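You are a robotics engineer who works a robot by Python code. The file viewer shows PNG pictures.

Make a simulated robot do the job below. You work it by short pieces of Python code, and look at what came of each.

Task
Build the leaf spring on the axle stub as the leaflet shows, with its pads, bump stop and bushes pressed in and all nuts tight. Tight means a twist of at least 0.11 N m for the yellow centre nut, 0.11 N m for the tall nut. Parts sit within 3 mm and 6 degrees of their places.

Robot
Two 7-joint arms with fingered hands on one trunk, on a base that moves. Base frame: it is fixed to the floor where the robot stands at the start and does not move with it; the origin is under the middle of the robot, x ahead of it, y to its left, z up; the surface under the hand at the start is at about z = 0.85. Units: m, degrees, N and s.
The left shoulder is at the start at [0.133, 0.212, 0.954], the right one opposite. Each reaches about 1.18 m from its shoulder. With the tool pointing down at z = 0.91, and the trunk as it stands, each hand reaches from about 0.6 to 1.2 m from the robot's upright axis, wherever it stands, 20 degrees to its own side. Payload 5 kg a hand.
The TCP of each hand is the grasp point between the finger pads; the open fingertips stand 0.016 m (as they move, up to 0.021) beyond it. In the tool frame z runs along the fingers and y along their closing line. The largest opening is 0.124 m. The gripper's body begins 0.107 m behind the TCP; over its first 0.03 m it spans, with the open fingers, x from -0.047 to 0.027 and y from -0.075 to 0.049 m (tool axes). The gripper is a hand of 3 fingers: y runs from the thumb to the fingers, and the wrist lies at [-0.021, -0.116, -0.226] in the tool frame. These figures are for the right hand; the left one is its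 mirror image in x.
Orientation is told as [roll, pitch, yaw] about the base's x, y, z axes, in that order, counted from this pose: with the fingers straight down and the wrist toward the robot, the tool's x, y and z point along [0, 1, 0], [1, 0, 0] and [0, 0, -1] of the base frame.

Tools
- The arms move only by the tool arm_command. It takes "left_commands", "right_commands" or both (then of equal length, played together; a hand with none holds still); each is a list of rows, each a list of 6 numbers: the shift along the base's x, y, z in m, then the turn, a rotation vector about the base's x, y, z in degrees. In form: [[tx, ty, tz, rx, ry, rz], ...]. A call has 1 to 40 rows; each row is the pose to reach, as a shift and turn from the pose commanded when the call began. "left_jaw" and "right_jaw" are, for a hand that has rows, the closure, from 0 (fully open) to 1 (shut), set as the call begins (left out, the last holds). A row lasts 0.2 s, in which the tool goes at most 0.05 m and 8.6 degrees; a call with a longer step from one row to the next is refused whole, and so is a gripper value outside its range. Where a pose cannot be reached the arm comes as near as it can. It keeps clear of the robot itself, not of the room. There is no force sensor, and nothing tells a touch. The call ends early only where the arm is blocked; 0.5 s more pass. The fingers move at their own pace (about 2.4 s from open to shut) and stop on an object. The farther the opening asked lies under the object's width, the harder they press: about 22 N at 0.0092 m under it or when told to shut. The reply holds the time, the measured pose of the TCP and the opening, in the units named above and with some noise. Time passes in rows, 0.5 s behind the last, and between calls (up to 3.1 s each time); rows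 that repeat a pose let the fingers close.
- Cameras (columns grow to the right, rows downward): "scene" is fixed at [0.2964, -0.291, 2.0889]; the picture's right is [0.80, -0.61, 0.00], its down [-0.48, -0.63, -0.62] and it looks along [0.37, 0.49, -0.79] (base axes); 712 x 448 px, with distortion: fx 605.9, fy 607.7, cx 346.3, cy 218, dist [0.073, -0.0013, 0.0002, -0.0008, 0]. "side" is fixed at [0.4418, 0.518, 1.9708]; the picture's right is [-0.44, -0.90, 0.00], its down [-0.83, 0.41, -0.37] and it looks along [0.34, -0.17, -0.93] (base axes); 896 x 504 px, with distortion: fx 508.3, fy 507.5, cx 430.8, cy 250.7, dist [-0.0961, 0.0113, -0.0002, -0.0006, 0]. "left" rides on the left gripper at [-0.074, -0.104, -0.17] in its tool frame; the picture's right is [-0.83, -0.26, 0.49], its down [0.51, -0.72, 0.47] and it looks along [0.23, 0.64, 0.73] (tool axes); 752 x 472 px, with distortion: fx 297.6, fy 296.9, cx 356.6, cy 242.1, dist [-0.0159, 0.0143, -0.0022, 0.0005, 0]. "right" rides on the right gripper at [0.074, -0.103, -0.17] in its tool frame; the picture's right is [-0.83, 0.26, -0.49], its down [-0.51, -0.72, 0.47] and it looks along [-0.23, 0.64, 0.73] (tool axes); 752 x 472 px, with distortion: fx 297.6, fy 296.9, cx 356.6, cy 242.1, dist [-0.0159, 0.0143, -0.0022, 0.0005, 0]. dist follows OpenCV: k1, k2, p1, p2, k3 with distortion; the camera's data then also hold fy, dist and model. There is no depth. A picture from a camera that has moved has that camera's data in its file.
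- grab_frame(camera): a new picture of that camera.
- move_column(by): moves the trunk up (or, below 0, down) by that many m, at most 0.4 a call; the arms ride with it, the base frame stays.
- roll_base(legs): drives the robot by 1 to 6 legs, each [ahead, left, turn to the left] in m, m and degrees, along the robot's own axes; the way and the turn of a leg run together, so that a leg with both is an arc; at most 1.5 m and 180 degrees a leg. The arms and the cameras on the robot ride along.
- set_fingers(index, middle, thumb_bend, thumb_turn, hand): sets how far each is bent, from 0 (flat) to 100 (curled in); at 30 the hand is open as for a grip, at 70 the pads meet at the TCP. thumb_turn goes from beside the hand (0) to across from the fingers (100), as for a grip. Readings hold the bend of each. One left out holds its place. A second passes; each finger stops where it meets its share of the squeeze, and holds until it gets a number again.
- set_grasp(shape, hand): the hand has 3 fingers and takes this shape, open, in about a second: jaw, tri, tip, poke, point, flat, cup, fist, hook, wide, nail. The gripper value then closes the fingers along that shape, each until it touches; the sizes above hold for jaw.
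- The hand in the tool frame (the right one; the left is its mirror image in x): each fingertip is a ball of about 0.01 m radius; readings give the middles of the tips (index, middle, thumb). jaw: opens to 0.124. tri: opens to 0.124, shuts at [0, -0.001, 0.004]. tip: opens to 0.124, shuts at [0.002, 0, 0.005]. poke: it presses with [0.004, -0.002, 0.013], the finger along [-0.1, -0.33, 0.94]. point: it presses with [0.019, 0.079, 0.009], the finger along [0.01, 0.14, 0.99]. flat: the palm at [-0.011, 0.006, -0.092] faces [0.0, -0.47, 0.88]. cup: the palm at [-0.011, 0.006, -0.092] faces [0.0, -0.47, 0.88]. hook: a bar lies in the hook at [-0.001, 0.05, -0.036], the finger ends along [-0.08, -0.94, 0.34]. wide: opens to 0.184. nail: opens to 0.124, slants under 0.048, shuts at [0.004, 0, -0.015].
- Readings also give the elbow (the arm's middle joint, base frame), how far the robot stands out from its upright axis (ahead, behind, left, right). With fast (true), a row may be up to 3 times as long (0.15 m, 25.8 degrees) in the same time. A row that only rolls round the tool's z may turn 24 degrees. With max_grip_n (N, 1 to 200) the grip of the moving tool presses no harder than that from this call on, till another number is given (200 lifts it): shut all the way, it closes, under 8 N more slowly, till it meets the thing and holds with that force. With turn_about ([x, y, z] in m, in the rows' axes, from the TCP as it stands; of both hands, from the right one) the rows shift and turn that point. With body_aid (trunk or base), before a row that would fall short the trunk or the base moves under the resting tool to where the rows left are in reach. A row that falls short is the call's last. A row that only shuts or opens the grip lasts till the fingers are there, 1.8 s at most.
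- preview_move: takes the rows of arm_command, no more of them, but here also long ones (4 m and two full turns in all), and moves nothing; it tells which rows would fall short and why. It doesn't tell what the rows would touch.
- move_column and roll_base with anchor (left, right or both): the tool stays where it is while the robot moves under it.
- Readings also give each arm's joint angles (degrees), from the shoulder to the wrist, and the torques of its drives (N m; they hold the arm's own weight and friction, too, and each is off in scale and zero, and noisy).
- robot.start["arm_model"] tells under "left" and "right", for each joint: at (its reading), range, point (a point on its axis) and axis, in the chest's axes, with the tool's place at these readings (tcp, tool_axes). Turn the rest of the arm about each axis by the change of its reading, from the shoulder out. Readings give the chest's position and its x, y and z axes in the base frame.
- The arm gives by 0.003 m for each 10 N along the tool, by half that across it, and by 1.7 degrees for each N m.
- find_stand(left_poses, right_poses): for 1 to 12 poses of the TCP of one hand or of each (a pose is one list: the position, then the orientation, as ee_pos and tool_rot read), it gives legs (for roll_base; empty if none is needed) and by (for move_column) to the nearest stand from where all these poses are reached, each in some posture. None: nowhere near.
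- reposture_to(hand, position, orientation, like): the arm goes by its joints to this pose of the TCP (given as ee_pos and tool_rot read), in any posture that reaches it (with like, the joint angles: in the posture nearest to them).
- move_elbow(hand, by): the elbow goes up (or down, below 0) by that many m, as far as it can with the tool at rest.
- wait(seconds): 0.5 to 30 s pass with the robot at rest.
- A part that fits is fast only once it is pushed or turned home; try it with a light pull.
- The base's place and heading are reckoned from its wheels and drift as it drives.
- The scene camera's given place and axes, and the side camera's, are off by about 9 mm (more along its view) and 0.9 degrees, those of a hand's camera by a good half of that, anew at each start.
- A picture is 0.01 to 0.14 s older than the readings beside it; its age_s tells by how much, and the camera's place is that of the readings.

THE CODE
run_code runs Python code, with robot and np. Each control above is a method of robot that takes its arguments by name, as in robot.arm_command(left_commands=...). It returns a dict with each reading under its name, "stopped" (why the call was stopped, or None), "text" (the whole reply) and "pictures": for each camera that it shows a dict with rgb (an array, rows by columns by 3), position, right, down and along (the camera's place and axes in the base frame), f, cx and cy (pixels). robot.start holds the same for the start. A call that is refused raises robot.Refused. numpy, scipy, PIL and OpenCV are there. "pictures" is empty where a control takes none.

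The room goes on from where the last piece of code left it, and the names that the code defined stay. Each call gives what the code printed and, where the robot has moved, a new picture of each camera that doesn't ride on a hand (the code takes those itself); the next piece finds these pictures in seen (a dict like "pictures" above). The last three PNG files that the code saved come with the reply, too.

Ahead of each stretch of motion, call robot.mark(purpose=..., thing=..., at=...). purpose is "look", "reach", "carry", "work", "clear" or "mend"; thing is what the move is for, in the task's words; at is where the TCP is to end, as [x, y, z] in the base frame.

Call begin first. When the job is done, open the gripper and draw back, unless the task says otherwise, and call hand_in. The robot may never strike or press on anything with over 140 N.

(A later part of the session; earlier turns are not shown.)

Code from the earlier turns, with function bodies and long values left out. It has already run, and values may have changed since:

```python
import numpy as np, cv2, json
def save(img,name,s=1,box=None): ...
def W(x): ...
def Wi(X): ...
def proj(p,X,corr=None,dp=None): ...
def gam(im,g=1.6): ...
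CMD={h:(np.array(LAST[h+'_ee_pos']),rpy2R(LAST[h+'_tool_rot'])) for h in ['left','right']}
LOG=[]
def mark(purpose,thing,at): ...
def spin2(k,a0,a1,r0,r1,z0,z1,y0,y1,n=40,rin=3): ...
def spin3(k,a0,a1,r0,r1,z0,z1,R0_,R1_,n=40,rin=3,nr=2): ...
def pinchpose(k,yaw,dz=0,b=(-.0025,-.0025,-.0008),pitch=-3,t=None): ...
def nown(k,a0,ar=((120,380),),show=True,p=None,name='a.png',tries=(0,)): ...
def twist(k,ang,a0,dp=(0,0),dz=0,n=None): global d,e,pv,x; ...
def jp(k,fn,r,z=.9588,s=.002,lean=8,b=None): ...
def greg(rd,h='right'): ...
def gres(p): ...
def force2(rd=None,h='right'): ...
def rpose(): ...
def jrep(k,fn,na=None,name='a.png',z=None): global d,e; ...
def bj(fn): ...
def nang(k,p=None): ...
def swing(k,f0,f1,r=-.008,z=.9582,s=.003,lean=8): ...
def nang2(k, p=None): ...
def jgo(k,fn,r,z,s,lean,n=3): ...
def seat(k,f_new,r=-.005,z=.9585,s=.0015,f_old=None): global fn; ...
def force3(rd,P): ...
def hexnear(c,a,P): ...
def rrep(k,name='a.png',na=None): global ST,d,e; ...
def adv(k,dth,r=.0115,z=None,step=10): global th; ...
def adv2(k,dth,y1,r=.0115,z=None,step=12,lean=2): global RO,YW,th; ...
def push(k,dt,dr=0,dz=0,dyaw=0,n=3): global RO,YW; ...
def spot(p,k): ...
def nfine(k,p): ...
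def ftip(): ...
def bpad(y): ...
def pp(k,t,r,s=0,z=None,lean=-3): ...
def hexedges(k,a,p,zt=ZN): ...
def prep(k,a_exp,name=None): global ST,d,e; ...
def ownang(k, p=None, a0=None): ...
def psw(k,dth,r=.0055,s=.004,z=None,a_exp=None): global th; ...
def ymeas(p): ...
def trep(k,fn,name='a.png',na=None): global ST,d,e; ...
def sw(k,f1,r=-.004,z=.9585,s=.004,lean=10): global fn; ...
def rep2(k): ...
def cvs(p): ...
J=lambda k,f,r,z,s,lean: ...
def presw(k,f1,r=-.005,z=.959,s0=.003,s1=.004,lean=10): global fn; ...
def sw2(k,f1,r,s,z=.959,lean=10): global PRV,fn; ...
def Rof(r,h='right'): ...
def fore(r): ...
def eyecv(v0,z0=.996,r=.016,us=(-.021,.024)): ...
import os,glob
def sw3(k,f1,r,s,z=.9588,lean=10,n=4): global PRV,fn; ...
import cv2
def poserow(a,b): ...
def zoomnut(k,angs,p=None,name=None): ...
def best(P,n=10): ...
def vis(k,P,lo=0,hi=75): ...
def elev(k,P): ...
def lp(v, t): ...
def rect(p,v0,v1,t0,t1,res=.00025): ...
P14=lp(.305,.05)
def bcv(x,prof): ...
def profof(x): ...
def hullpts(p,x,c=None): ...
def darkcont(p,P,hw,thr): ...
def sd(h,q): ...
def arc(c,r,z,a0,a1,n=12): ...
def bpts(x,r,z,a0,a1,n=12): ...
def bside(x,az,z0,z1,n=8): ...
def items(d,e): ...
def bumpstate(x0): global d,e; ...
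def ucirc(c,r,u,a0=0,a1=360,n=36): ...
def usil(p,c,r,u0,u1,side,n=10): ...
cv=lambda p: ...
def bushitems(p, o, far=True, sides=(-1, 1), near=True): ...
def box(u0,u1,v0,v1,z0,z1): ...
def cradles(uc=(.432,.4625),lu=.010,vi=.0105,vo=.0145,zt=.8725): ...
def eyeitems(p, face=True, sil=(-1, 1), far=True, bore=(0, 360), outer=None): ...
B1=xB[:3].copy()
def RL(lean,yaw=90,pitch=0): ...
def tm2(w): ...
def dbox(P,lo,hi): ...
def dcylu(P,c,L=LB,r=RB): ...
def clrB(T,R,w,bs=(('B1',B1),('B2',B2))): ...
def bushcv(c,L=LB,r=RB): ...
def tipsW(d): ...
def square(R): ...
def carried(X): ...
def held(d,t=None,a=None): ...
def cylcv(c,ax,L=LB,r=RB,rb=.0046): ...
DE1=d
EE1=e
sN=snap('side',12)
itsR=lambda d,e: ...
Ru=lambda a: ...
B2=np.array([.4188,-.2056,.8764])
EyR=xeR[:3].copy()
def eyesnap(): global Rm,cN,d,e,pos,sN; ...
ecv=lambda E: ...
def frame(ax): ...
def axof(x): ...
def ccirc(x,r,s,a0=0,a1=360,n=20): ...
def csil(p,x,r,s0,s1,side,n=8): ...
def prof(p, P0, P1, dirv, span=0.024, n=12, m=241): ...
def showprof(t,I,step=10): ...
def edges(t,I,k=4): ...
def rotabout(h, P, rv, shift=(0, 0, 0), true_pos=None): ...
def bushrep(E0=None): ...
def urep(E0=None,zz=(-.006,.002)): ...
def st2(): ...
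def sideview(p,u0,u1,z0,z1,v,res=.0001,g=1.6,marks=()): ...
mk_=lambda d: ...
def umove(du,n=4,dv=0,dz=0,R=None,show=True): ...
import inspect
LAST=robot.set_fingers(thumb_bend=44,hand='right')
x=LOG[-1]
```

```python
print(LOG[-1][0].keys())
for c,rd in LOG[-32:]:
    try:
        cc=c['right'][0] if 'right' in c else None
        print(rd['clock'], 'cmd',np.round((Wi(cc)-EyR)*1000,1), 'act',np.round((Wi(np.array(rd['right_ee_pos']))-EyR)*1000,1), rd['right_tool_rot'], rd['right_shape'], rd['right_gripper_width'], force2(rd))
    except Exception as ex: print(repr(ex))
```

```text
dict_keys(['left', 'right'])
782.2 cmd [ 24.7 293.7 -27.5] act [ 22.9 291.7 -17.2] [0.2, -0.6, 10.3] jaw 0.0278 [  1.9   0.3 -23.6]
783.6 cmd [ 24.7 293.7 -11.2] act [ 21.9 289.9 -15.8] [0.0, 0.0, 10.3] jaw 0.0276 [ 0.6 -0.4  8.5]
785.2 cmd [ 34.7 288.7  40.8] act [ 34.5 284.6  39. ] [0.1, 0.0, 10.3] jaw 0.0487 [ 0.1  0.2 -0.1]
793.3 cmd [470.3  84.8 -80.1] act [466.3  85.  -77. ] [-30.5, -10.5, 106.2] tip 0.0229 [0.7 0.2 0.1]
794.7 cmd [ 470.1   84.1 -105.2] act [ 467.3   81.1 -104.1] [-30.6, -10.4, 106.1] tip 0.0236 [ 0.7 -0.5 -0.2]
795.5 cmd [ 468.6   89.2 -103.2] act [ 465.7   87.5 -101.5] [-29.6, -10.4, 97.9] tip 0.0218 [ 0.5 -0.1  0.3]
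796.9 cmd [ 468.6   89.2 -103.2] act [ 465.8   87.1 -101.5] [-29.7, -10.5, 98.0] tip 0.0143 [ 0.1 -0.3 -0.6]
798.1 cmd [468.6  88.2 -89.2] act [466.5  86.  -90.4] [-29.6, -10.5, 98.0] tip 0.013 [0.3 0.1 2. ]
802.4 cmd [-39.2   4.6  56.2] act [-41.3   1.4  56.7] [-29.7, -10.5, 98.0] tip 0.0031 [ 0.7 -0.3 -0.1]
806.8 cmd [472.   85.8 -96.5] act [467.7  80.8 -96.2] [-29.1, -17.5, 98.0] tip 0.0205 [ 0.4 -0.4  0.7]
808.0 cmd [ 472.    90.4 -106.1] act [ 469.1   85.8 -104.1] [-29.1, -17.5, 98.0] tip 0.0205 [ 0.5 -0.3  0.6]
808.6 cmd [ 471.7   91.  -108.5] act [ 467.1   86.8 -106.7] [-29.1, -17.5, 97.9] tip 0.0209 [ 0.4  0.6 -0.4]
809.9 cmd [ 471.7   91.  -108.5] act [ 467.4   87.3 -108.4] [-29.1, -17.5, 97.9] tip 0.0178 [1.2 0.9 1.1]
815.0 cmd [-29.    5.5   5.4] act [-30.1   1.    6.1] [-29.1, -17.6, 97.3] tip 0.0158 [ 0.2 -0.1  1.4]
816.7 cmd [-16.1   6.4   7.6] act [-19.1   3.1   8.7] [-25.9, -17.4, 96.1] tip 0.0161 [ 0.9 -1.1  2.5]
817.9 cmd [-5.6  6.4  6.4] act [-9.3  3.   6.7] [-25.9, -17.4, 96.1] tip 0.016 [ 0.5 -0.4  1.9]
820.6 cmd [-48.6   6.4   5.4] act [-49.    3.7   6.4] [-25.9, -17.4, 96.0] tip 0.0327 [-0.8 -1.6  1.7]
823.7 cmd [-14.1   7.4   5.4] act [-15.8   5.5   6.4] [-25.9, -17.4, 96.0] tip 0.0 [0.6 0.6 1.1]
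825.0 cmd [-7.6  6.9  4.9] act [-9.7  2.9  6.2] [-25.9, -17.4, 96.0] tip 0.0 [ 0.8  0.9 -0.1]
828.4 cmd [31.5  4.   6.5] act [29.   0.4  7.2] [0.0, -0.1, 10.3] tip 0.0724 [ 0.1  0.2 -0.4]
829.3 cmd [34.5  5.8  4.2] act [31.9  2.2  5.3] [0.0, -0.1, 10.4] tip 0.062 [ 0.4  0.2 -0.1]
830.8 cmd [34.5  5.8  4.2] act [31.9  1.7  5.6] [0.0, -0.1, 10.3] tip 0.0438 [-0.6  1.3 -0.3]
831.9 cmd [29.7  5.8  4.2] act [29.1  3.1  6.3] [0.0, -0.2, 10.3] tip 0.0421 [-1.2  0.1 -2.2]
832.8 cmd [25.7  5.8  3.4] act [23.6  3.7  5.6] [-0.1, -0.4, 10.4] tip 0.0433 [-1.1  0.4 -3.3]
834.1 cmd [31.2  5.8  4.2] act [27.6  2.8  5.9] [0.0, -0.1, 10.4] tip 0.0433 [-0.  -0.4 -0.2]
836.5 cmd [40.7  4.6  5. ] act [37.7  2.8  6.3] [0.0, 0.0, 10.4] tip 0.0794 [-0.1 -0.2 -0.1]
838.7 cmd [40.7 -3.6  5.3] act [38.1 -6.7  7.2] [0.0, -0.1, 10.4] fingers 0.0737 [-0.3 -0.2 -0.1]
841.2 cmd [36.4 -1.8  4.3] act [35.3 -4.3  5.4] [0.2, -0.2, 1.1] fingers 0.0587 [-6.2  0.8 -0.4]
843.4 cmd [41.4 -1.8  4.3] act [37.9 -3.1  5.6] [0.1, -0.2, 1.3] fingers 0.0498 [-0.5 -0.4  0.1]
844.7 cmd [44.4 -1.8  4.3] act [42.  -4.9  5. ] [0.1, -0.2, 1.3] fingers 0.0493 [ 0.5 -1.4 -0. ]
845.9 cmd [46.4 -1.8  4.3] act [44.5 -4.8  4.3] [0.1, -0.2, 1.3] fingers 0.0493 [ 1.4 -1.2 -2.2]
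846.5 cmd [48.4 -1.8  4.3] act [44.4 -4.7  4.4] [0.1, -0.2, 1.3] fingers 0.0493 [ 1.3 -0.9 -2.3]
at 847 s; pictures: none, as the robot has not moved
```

```python
print(sorted(glob.glob('*')))
pics=[k for k,v in globals().items() if isinstance(v,dict) and 'rgb' in v]
print(pics)
print(type(rect), P14 if not isinstance(P14,dict) else 'pic')
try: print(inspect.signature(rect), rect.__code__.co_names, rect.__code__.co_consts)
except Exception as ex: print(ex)
```

```text
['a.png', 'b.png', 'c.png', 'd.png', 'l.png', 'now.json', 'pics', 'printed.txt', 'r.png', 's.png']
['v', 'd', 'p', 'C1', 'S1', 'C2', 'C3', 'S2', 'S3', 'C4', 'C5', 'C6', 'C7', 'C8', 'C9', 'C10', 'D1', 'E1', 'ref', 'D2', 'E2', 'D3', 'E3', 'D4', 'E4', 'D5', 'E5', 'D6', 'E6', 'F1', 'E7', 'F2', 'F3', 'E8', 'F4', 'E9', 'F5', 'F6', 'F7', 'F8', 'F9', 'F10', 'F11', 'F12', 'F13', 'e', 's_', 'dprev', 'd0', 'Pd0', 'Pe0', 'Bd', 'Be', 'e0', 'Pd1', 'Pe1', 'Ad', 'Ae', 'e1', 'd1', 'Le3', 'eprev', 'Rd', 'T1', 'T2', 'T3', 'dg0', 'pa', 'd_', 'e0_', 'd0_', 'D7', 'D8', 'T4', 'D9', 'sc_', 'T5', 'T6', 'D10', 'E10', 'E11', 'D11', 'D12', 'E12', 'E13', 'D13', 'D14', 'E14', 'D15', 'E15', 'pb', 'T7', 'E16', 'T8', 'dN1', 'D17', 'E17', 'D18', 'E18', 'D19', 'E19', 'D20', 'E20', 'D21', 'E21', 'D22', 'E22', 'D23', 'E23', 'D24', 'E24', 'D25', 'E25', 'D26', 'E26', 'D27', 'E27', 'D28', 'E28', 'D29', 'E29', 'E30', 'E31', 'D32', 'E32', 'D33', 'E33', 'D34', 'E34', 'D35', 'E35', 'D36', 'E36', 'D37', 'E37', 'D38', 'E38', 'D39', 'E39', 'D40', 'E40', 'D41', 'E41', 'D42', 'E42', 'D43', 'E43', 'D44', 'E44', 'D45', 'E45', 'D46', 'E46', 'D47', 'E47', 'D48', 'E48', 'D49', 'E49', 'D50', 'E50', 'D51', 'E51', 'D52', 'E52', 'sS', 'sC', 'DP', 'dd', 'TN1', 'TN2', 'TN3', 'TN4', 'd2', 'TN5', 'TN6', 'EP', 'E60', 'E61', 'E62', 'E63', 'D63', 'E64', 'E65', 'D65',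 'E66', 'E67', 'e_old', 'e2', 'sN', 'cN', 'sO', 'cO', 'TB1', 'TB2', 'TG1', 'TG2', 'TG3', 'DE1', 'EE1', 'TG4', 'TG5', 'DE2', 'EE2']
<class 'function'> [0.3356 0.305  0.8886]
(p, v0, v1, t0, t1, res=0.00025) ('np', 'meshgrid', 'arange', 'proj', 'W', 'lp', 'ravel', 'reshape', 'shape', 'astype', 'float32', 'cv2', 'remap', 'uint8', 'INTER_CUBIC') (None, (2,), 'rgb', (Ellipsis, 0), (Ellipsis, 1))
at 847 s; pictures: none, as the robot has not moved
```

```python
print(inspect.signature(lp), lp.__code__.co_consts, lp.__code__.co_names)
im=rect(sN,-0.01,0.41,0,0.32,res=0.0004); print(im.shape); save(im,'a.png')
def resat(p,X):
    try:
        a=proj(p,W(np.array([X,X+[0,0.001,0],X+[0.00045,0,0.00089]])))
        H,Wd=p['rgb'].shape[:2]
        if not(10<a[0,0]<Wd-10 and 10<a[0,1]<H-10): return 0
        if np.dot(W(X)-np.array(p['position']),p['along'])<0.03: return 0
        return float(np.sqrt(abs(np.cross(a[1]-a[0],a[2]-a[0]))))
    except Exception as ex: return 0
for nm,X in [('14',np.array([0.3356,0.305,0.8886])),('above',np.array([0.3356,0.06,0.8886]))]:
    L=sorted([(resat(globals()[k],X),k) for k in pics],reverse=True)[:25]
    print(nm,[(k,round(r,2)) for r,k in L])
```

```text
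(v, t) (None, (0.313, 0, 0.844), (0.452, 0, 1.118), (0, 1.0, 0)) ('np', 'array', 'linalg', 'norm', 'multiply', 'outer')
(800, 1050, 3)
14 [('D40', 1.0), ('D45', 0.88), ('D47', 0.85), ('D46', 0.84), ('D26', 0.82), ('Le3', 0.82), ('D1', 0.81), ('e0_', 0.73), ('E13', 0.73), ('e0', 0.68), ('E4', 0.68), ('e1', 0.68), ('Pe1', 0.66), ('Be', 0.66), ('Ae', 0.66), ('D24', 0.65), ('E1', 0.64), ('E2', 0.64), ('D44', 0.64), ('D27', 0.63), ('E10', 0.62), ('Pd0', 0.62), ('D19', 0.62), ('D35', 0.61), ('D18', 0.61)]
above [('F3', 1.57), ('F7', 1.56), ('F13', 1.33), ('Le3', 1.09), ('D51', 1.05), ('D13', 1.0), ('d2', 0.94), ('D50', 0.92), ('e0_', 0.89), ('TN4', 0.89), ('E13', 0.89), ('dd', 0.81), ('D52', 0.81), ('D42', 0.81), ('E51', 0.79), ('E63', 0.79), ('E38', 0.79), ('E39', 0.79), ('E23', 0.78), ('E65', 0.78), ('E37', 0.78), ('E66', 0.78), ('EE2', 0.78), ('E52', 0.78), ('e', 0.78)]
at 847 s; pictures: a.png
```

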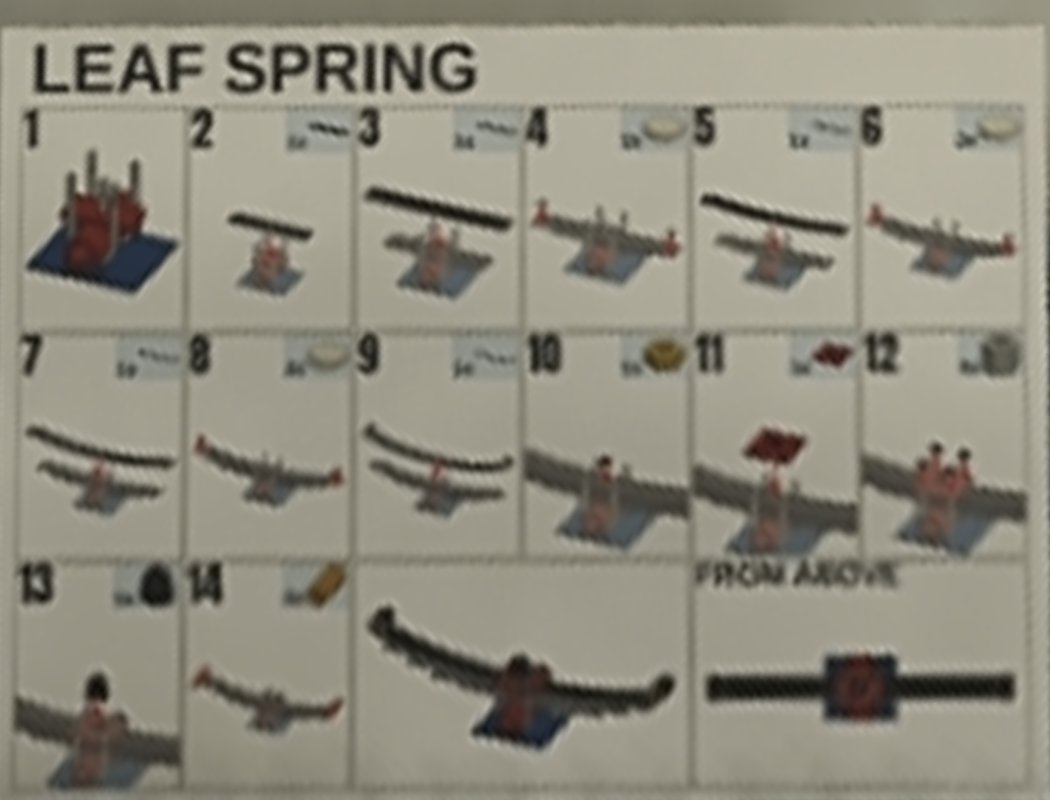

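```python
ims=[]
for k in ['D40','D45','D47','D46','D26','Le3','D1','E13']:
    im=rect(globals()[k],0.265,0.345,0.0,0.10,res=0.0002); im=np.ascontiguousarray(im); cv2.putText(im,k,(5,20),0,.6,(0,0,255),1); ims.append(im)
save(np.vstack([np.hstack(ims[:4]),np.hstack(ims[4:])]),'a.png')
ims=[]
for k in ['F3','F7','F13','Le3','D51','D13','d2','E13']:
    im=rect(globals()[k],-0.01,0.14,0.02,0.07,res=0.0002); im=np.ascontiguousarray(im); cv2.putText(im,k,(5,20),0,.6,(0,0,255),1); ims.append(im)
save(np.vstack([np.hstack(ims[i:i+2]) for i in range(0,8,2)]),'b.png')
```

```text
at 847 s; pictures: a.png, b.png
```

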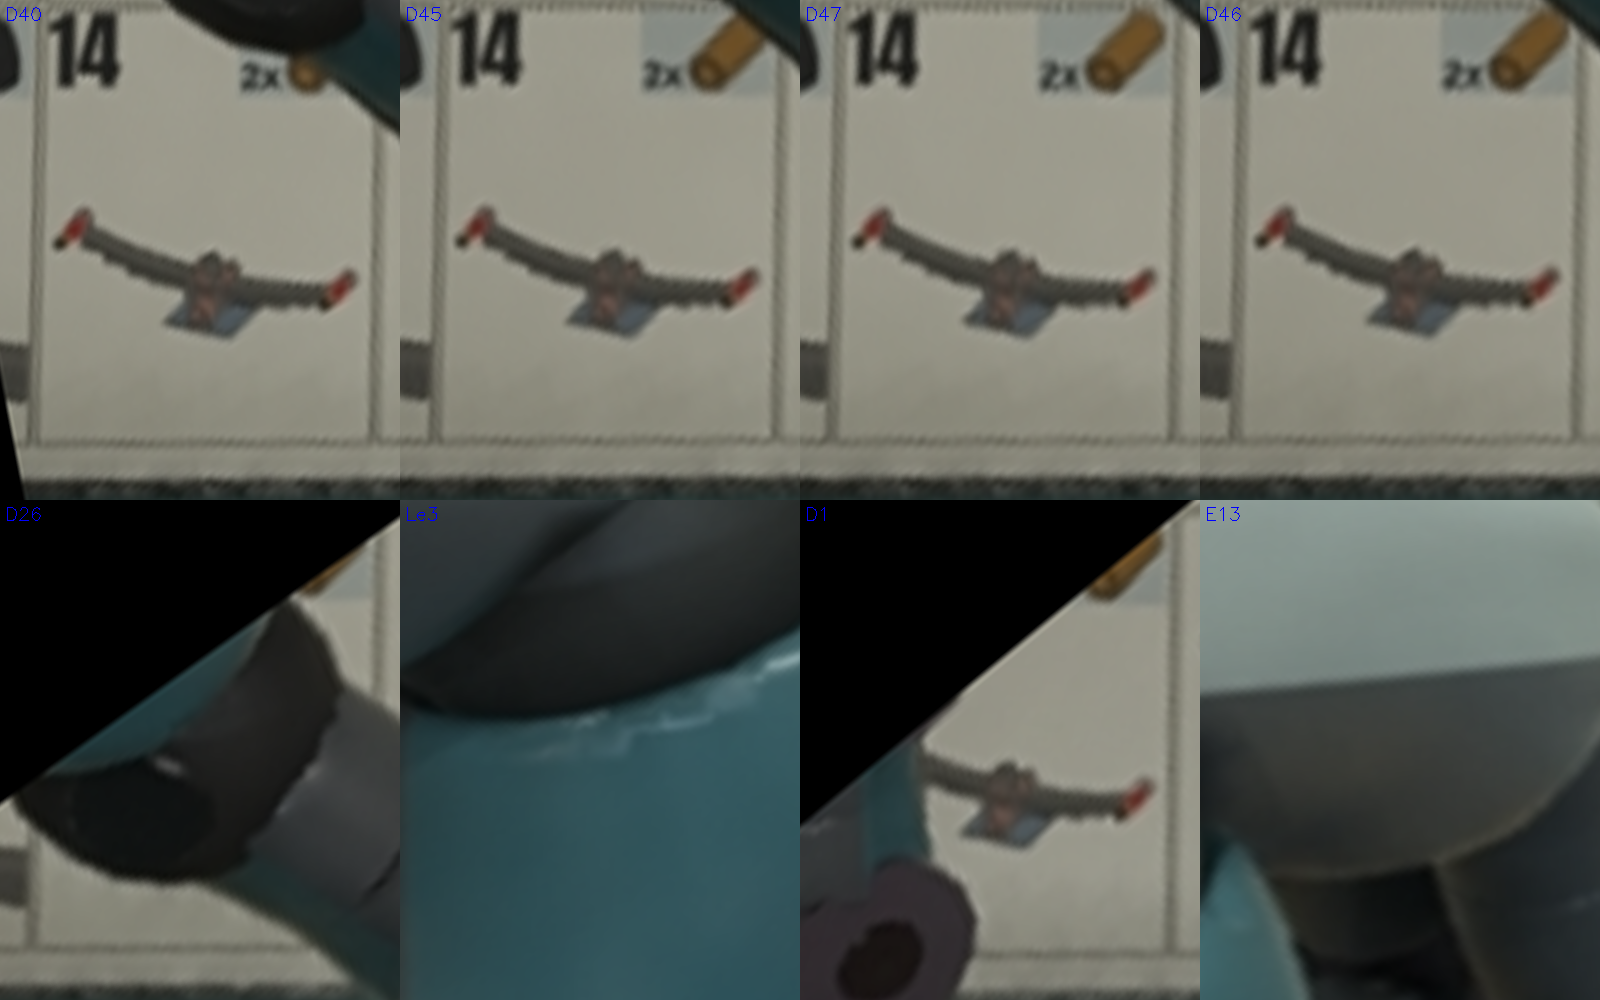

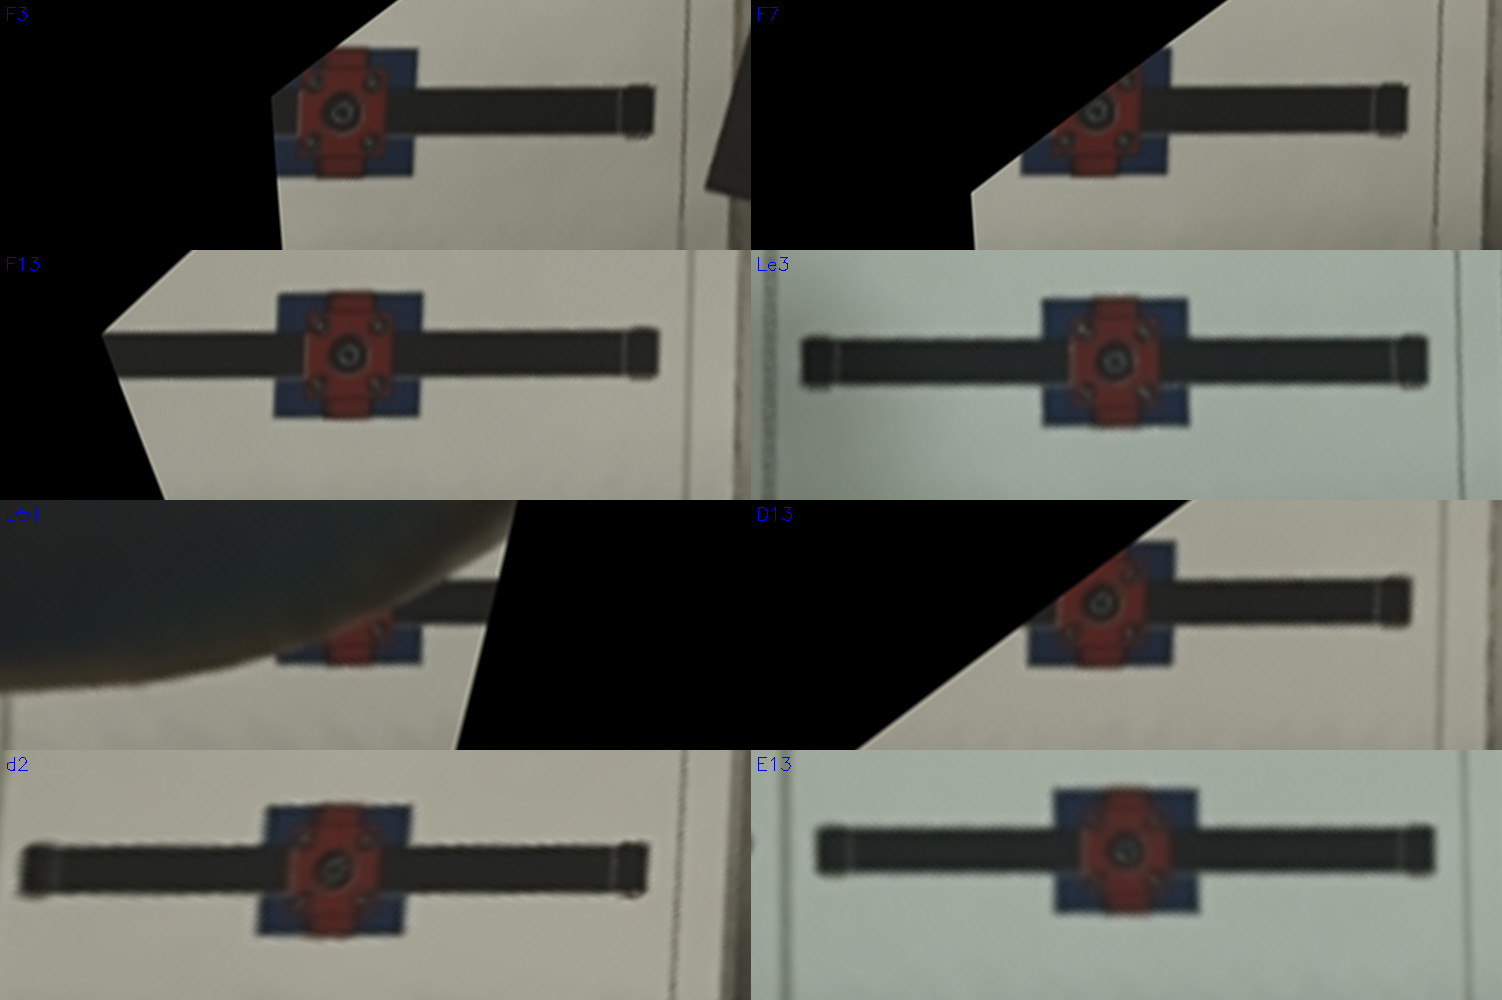

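```python
umove(0.002,n=3)
print(LAST['right_bend'])
```

```text
t 847.6 None F [ 0.4 -0.8 -2. ] [[0.0087, 0.0065, 0.0026], [-0.0127, -0.0039, -0.0572], [-0.0021, -0.0557, 0.0044]]
right refined n 117 / 119 dp [-0.4 -1.4  0.2] [0.   0.02 0.15] med res 0.09
u edges [(-17.6, 10.6), (-3.4, 2.3), (-0.6, 5.2), (2.2, 5.5), (48.4, 3.5), (51.2, 1.9), (53.8, 1.3)]
yellow -2:0.27 0:0.47 2:0.50 4:0.32 48:0.49 50:0.45
[[55.7  1.4  3.3]
 [-7.4  0.3  1.3]]
[71.0, 93.0, 43.0, 100.0]
at 848 s; pictures: scene, side, b.png
```

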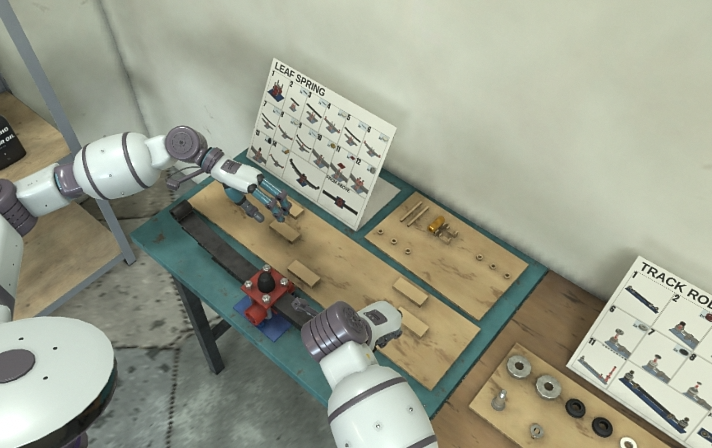

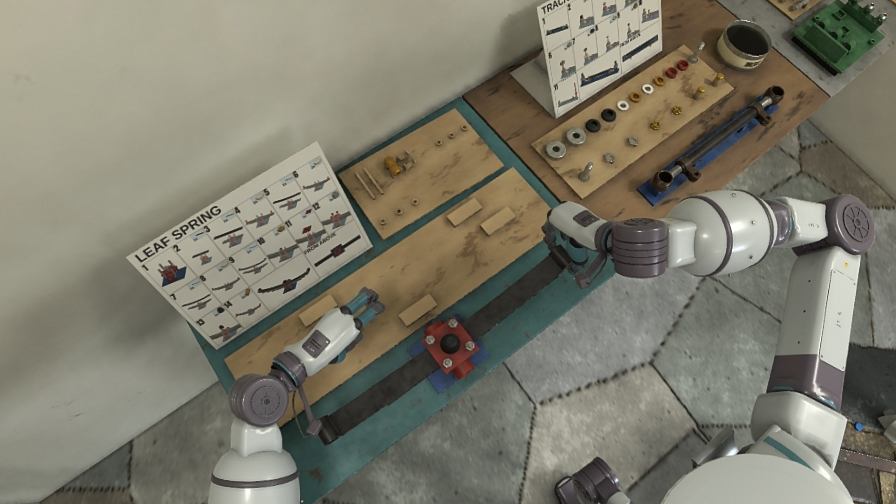

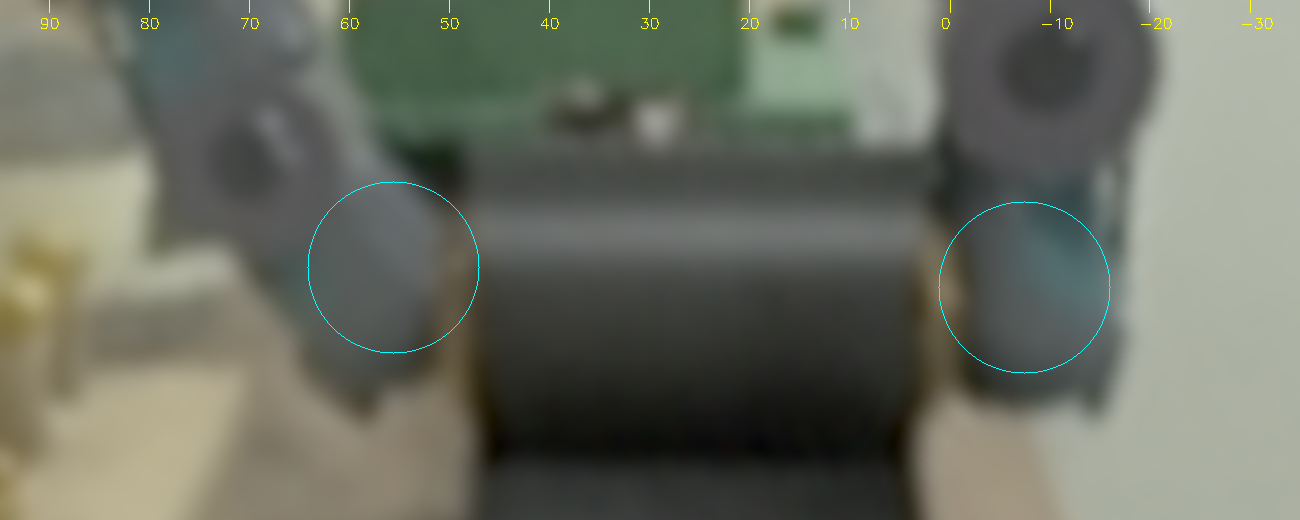

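```python
umove(0.002,n=3)
print(LAST['right_bend'])
```

```text
t 848.6 None F [ 1.1 -0.2 -1.6] [[0.0103, 0.0085, 0.0028], [-0.0127, -0.0039, -0.0572], [-0.0028, -0.0571, 0.0036]]
right refined n 111 / 113 dp [ 0.2 -1.   1.2] [ 0.   -0.03  0.22] med res 0.1
u edges [(-16.8, 10.2), (-2.4, 1.6), (-2.0, 1.7), (2.0, 1.2), (48.6, 2.9), (54.0, 1.7), (56.4, 1.4)]
yellow 48:0.62 50:0.82 52:0.85 54:0.62
[[59.6  3.   3.4]
 [-7.2  0.1  2.4]]
[71.0, 93.0, 44.0, 100.0]
at 849 s; pictures: scene, side, b.png
```

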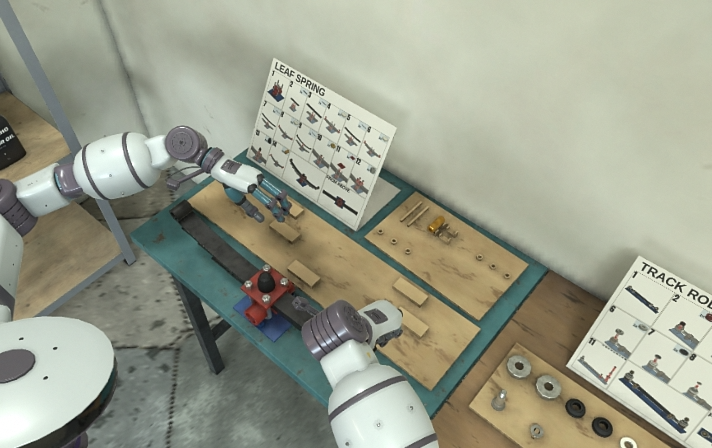

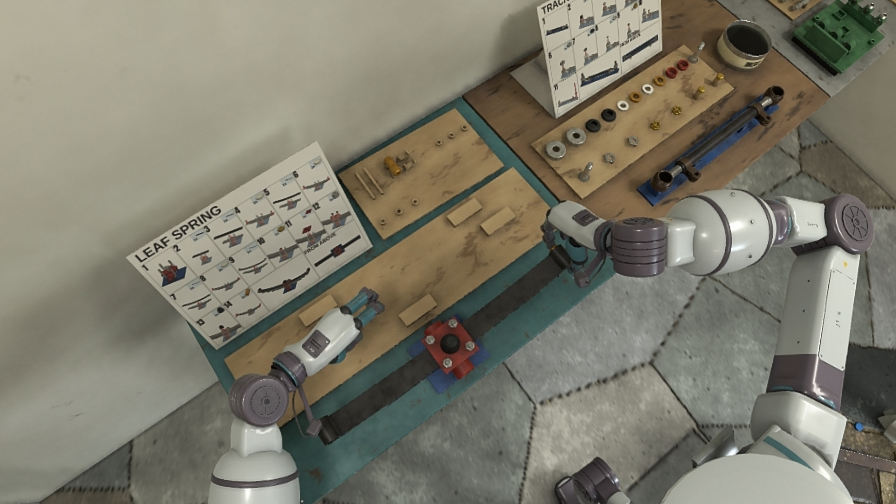

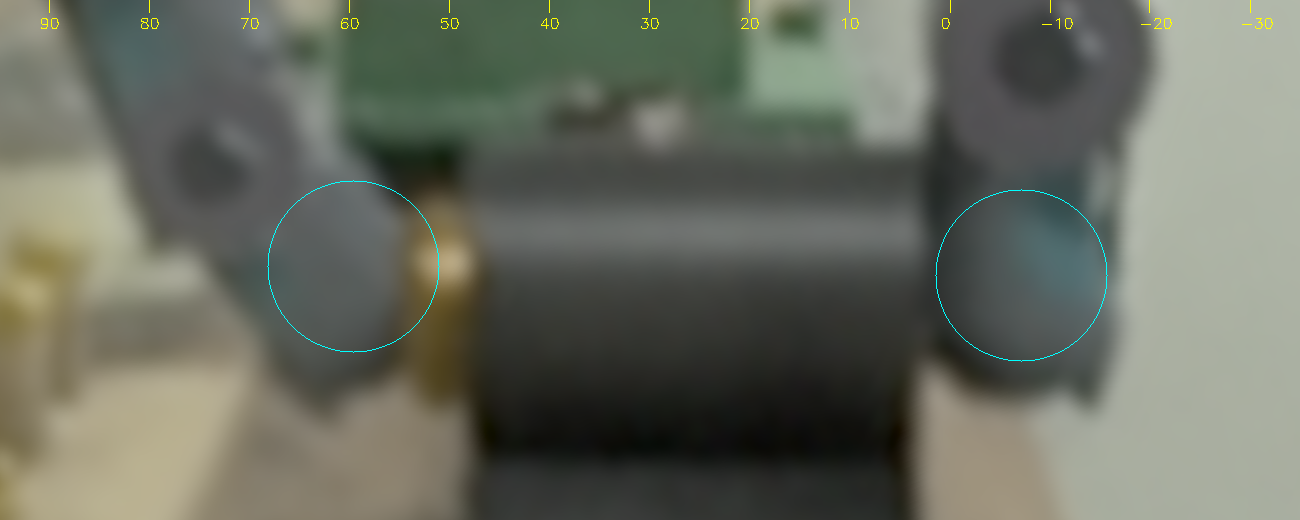

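```python
for c,rd in LOG[-46:-30]:
    print(rd['clock'], 'cmd',np.round((Wi(c['right'][0]))*1000,1), 'act',np.round((Wi(np.array(rd['right_ee_pos'])))*1000,1), rd['right_shape'], rd['right_gripper_width'], force2(rd))
print()
for c,rd in LOG:
    if rd['clock']<430:
        try:
            f=force2(rd)
            if np.linalg.norm(f)>5 and rd['right_shape']!='jaw': print(rd['clock'], 'cmd',np.round((Wi(c['right'][0]))*1000,1), 'act',np.round((Wi(np.array(rd['right_ee_pos'])))*1000,1), rd['right_shape'], rd['right_gripper_width'], f)
        except Exception as ex: pass
```

```text
751.0 cmd [ 33.4 -27.8 963.7] act [ 22.1 -31.4 965.5] poke 0.0001 [23.1 10.5  1.4]
752.3 cmd [ 36.  -26.8 963.7] act [ 20.3 -30.3 966.1] poke 0.0001 [38.8  7.4  3.8]
756.4 cmd [-39.4 -52.3 964. ] act [-41.  -55.6 966.5] poke 0.0001 [0.1 0.6 0.2]
758.9 cmd [-25.1 -27.7 963.2] act [-34.1 -37.8 964.1] poke 0.0001 [18.7 22.3  3.6]
760.2 cmd [-23.2 -24.7 963.5] act [-36.3 -37.  964.3] poke 0.0001 [28.5 23.1  4.2]
761.3 cmd [-23.8 -21.4 963.5] act [-36.6 -34.3 964.7] poke 0.0001 [29.1 26.9  2.6]
763.9 cmd [ -46.4  -36.8 1026.5] act [ -47.9  -41.7 1026.2] poke 0.0001 [ 0.3 -0.7  0.8]
771.6 cmd [ 379.  -352.5  922.5] act [ 375.6 -357.7  922. ] jaw 0.0511 [ 0.2  0.2 -0.2]
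773.1 cmd [ 378.5 -352.8  884.4] act [ 376.1 -357.9  885.9] jaw 0.0511 [-0.2 -0.1  0.5]
774.8 cmd [ 378.5 -352.8  884.4] act [ 375.8 -357.7  885.7] jaw 0.0263 [-0.  -0.  -1.3]
779.1 cmd [  3.    2.  988.6] act [  1.8  -1.5 991.4] jaw 0.0255 [-0.5 -0.1  0.5]
781.0 cmd [  0.8   1.8 974.1] act [ -2.1  -0.6 976. ] jaw 0.027 [-2.2 -1.1 -6.4]
782.2 cmd [  1.3   1.8 964.6] act [ -0.5  -0.2 975. ] jaw 0.0278 [  1.9   0.3 -23.6]
783.6 cmd [  1.3   1.8 980.9] act [ -1.5  -2.  976.4] jaw 0.0276 [ 0.6 -0.4  8.5]
785.2 cmd [  11.3   -3.2 1032.9] act [  11.2   -7.3 1031.2] jaw 0.0487 [ 0.1  0.2 -0.1]
793.3 cmd [ 447.  -207.1  912.1] act [ 442.9 -206.9  915.2] tip 0.0229 [0.7 0.2 0.1]

78.7 cmd [ 312.9 -226.   891.5] act [ 308.4 -226.2  893.6] fingers 0.0922 [ 7.   0.6 -5. ]
79.9 cmd [ 321.9 -223.   886.5] act [ 318.  -223.4  893.6] fingers 0.0823 [  5.4   0.6 -11.5]
131.8 cmd [  8.  151.4 918. ] act [  4.1 149.1 919.7] nail 0.0118 [-0.3  1.9 -4.7]
158.3 cmd [   0.7 -163.9  926.4] act [  -2.1 -165.6  939.2] poke 0.0001 [  0.   -0.5 -26. ]
170.9 cmd [   8.2 -159.7  912.8] act [   5.8 -162.7  920.9] nail 0.015 [ -0.7   0.1 -16.1]
173.2 cmd [   5.9 -159.1  920.8] act [   4.3 -162.9  921.3] nail 0.0128 [ 1.4  4.2 -3.1]
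250.8 cmd [   0.4 -212.6  943.8] act [  -3.5 -215.4  956.9] poke 0.0 [ -0.8   3.3 -24.1]
322.9 cmd [   5.6 -257.4  946. ] act [   2.7 -261.2  953.8] nail 0.0148 [ -0.1   1.2 -14.9]
357.8 cmd [ 470.3 -324.   855. ] act [ 467.5 -327.3  859.2] nail 0.0196 [ 0.3  0.4 -6.1]
370.5 cmd [  2.5  -7.5 949.5] act [ -2.1  -8.9 949.1] nail 0.0053 [ 5.7 -1.9  0.3]
395.6 cmd [ 13.6 -14.8 953.2] act [ 11.6 -20.9 954.7] poke 0.0 [-0.1  1.9 -4.8]
406.6 cmd [  3.3  -1.9 956.5] act [ -0.   -3.9 960.2] tip 0.0035 [ 2.  -1.5 -8.1]
413.0 cmd [  1.7   5.  957. ] act [ -1.1   1.5 956.7] tip 0.0199 [ 2.8  1.5 -4. ]
414.3 cmd [  4.3  -2.7 953.5] act [  0.4  -4.  956.2] tip 0.0229 [ 4.6 -5.9 -8.3]
415.4 cmd [  4.3  -2.7 950. ] act [  0.6  -3.8 956. ] tip 0.0217 [  3.4  -6.1 -14.8]
416.5 cmd [  4.3  -2.7 958. ] act [  1.8  -3.4 956.7] tip 0.0223 [ 2.  -6.9  1.6]
419.4 cmd [  3.5  -2.4 952.5] act [  1.3  -5.3 958.5] tip 0.0185 [  2.3   1.6 -11.7]
420.3 cmd [  3.5  -2.4 949.5] act [ -1.5  -4.  959.3] tip 0.0123 [  6.6   2.8 -21.5]
422.4 cmd [  5.6  -2.2 949.5] act [  2.5  -4.8 957. ] tip 0.013 [  1.9   0.3 -17.2]
at 849 s; pictures: none, as the robot has not moved
```

```python
print(B1,B2)
ims=[]
for k in ['TG1','TG2','TG3','TG4','TG5']:
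    p=globals()[k]
    c=proj(p,W(np.array([[0.448,-0.185,0.876]])))[0]
    x0,y0=int(c[0])-75,int(c[1])-60
    im=p['rgb'][max(y0,0):y0+120,max(x0,0):x0+150]
    o=np.zeros((120,150,3),np.uint8); o[:im.shape[0],:im.shape[1]]=np.clip(gam(im,1.4),0,255)
    ims.append(cv2.resize(o,None,fx=4,fy=4,interpolation=cv2.INTER_CUBIC))
ims.append(np.zeros_like(ims[0]))
save(np.vstack([np.hstack(ims[:3]),np.hstack(ims[3:])]),'a.png')
save(sideview(EE1,-.07,.07,-.03,.04,EyR[1]),'b.png')
save(DE1['rgb'],'c.png',s=2)
```

```text
[ 0.4231 -0.1662  0.8762] [ 0.4188 -0.2056  0.8764]
at 849 s; pictures: a.png, b.png, c.png
```

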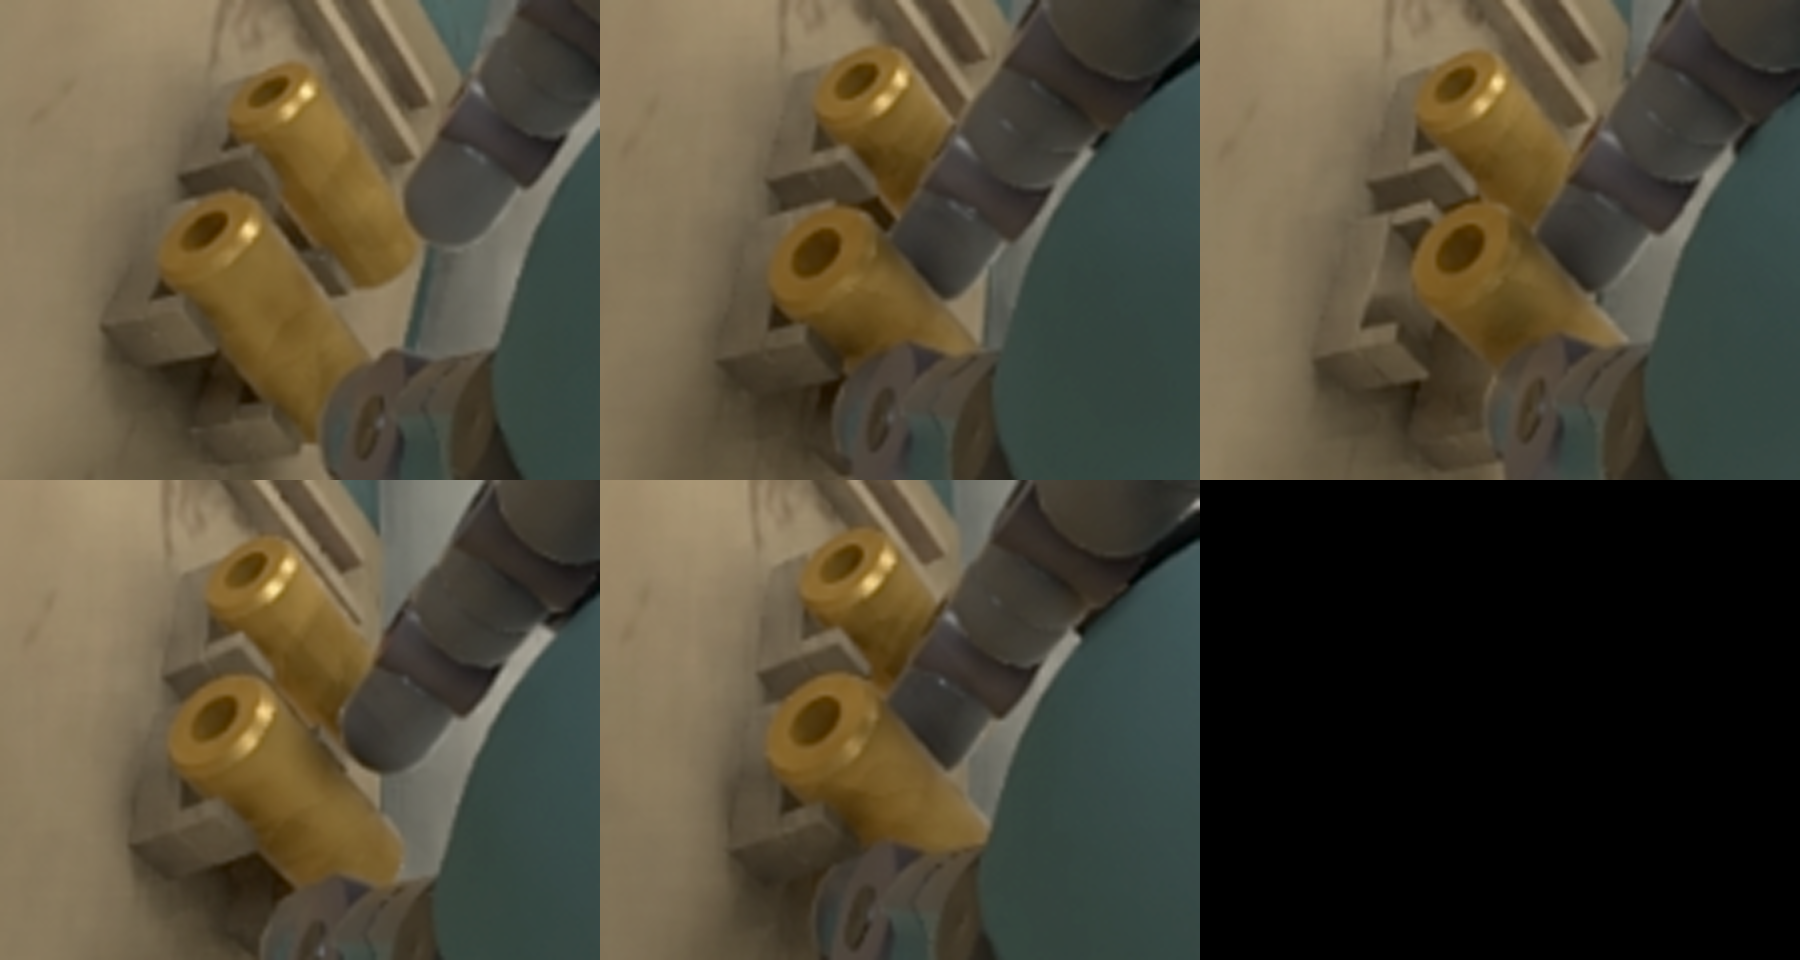

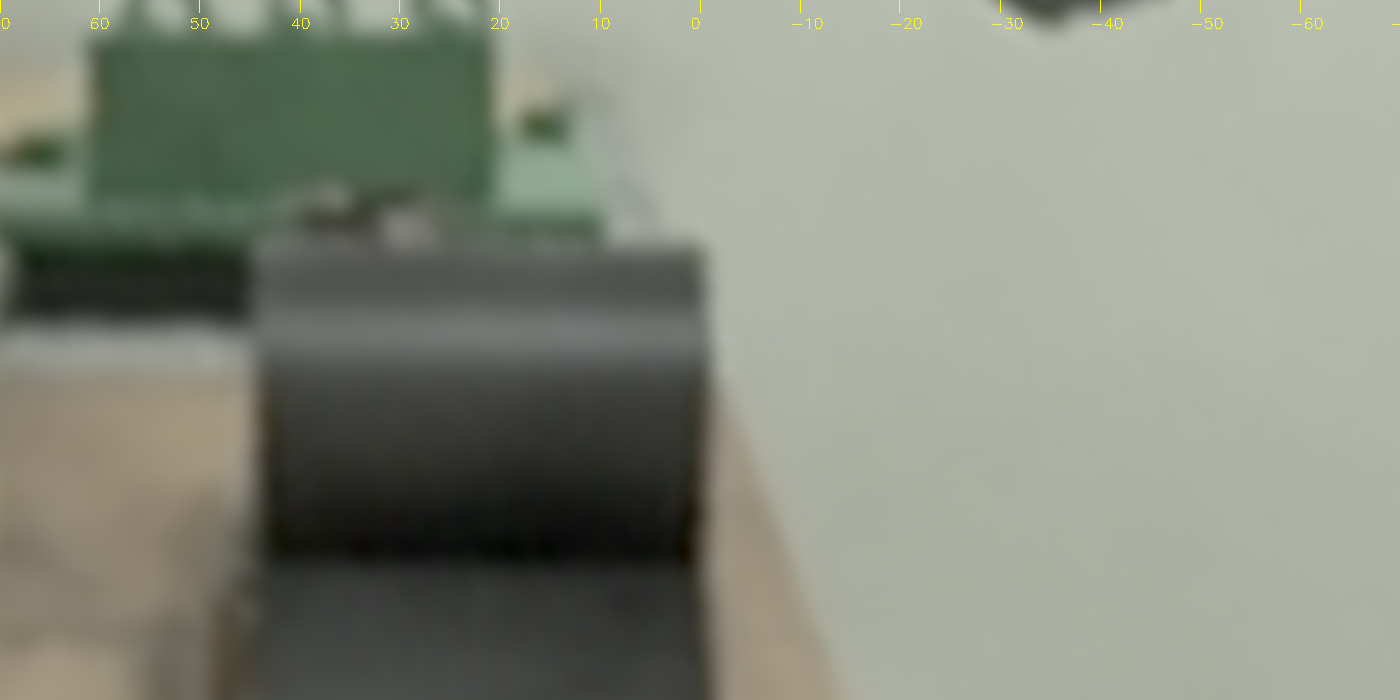

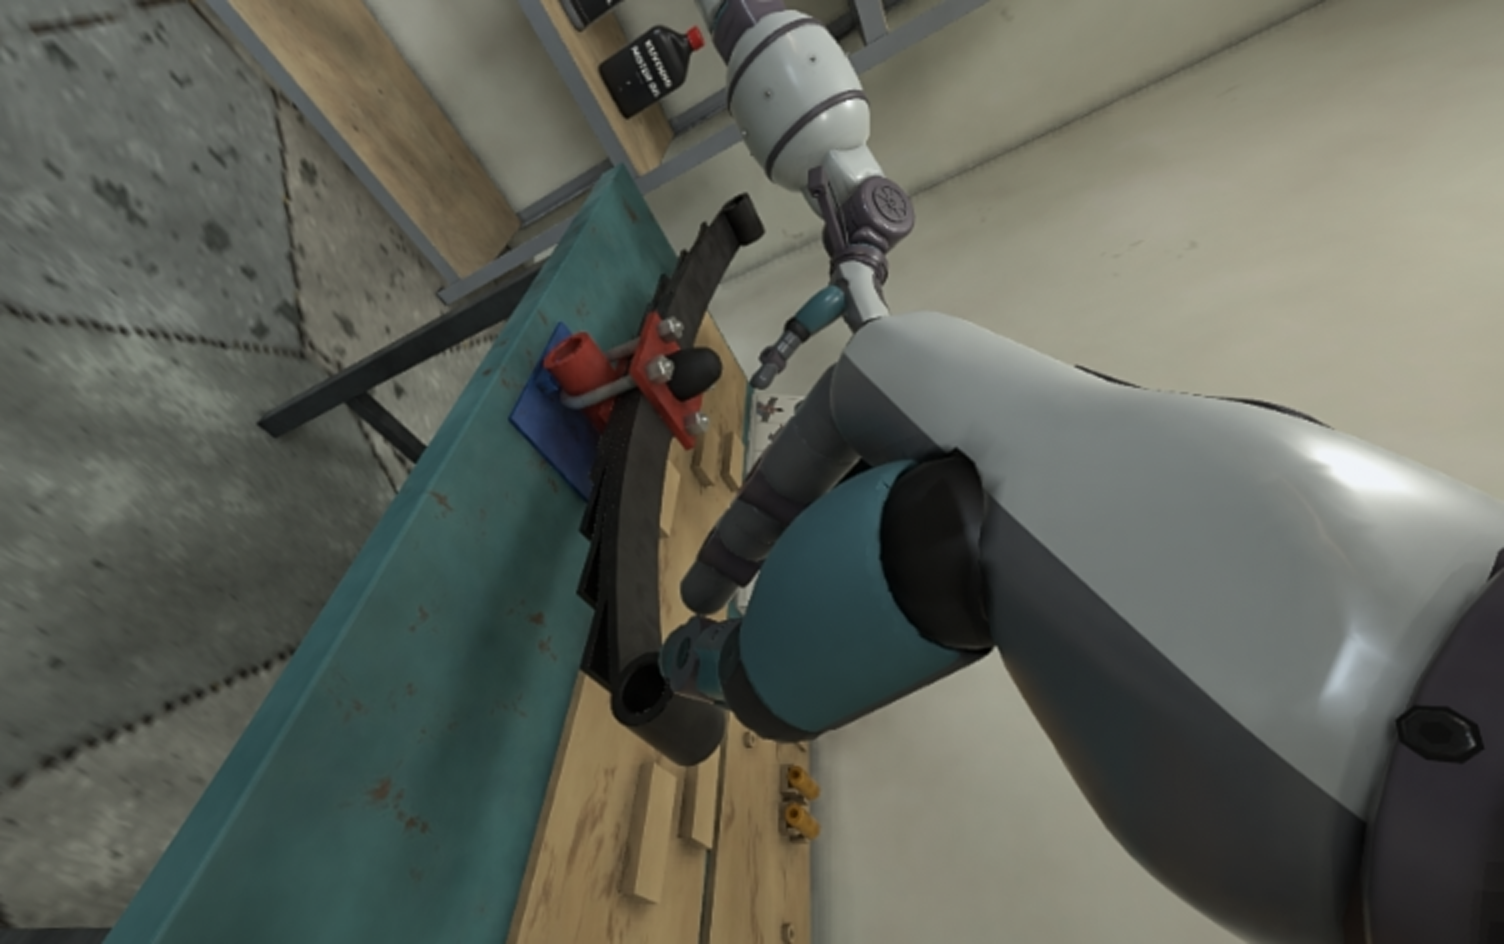

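```python
c0=Wi(CMD['right'][0])
mark('mend','right bush',tuple(c0+[-0.0155,0,-0.0012]))
LAST=robot.set_fingers(thumb_bend=36,hand='right')
print(LAST['right_bend'],LAST['right_fingertips'],force2())
umove(-0.0155,n=6,dz=-0.0012)
```

```text
[72.0, 93.0, 35.0, 100.0] [[0.0095, 0.0033, 0.0019], [-0.0127, -0.0039, -0.0572], [-0.0044, -0.0643, 0.003]] [ 0.6 -0.  -0.3]
t 851.5 None F [-4.9  0.1 -2.5] [[0.0104, 0.0063, 0.0016], [-0.0127, -0.0039, -0.0572], [-0.0052, -0.0631, 0.0032]]
right refined n 121 / 122 dp [ 0.3 -1.2  0.3] [0.04 0.02 0.17] med res 0.1
u edges [(-35.8, 11.3), (-18.0, 1.8), (-15.0, 12.5), (-12.4, 6.5), (-0.2, 5.7), (54.8, 3.0), (56.0, 3.3)]
yellow -12:0.58 -10:0.91 -8:0.92 -6:0.90 -4:0.89 -2:0.76 0:0.64 2:0.30 58:0.30 60:0.32
[[ 45.5   2.9   3.6]
 [-25.4  -1.7   1.5]]
at 851 s; pictures: scene, side, b.png
```

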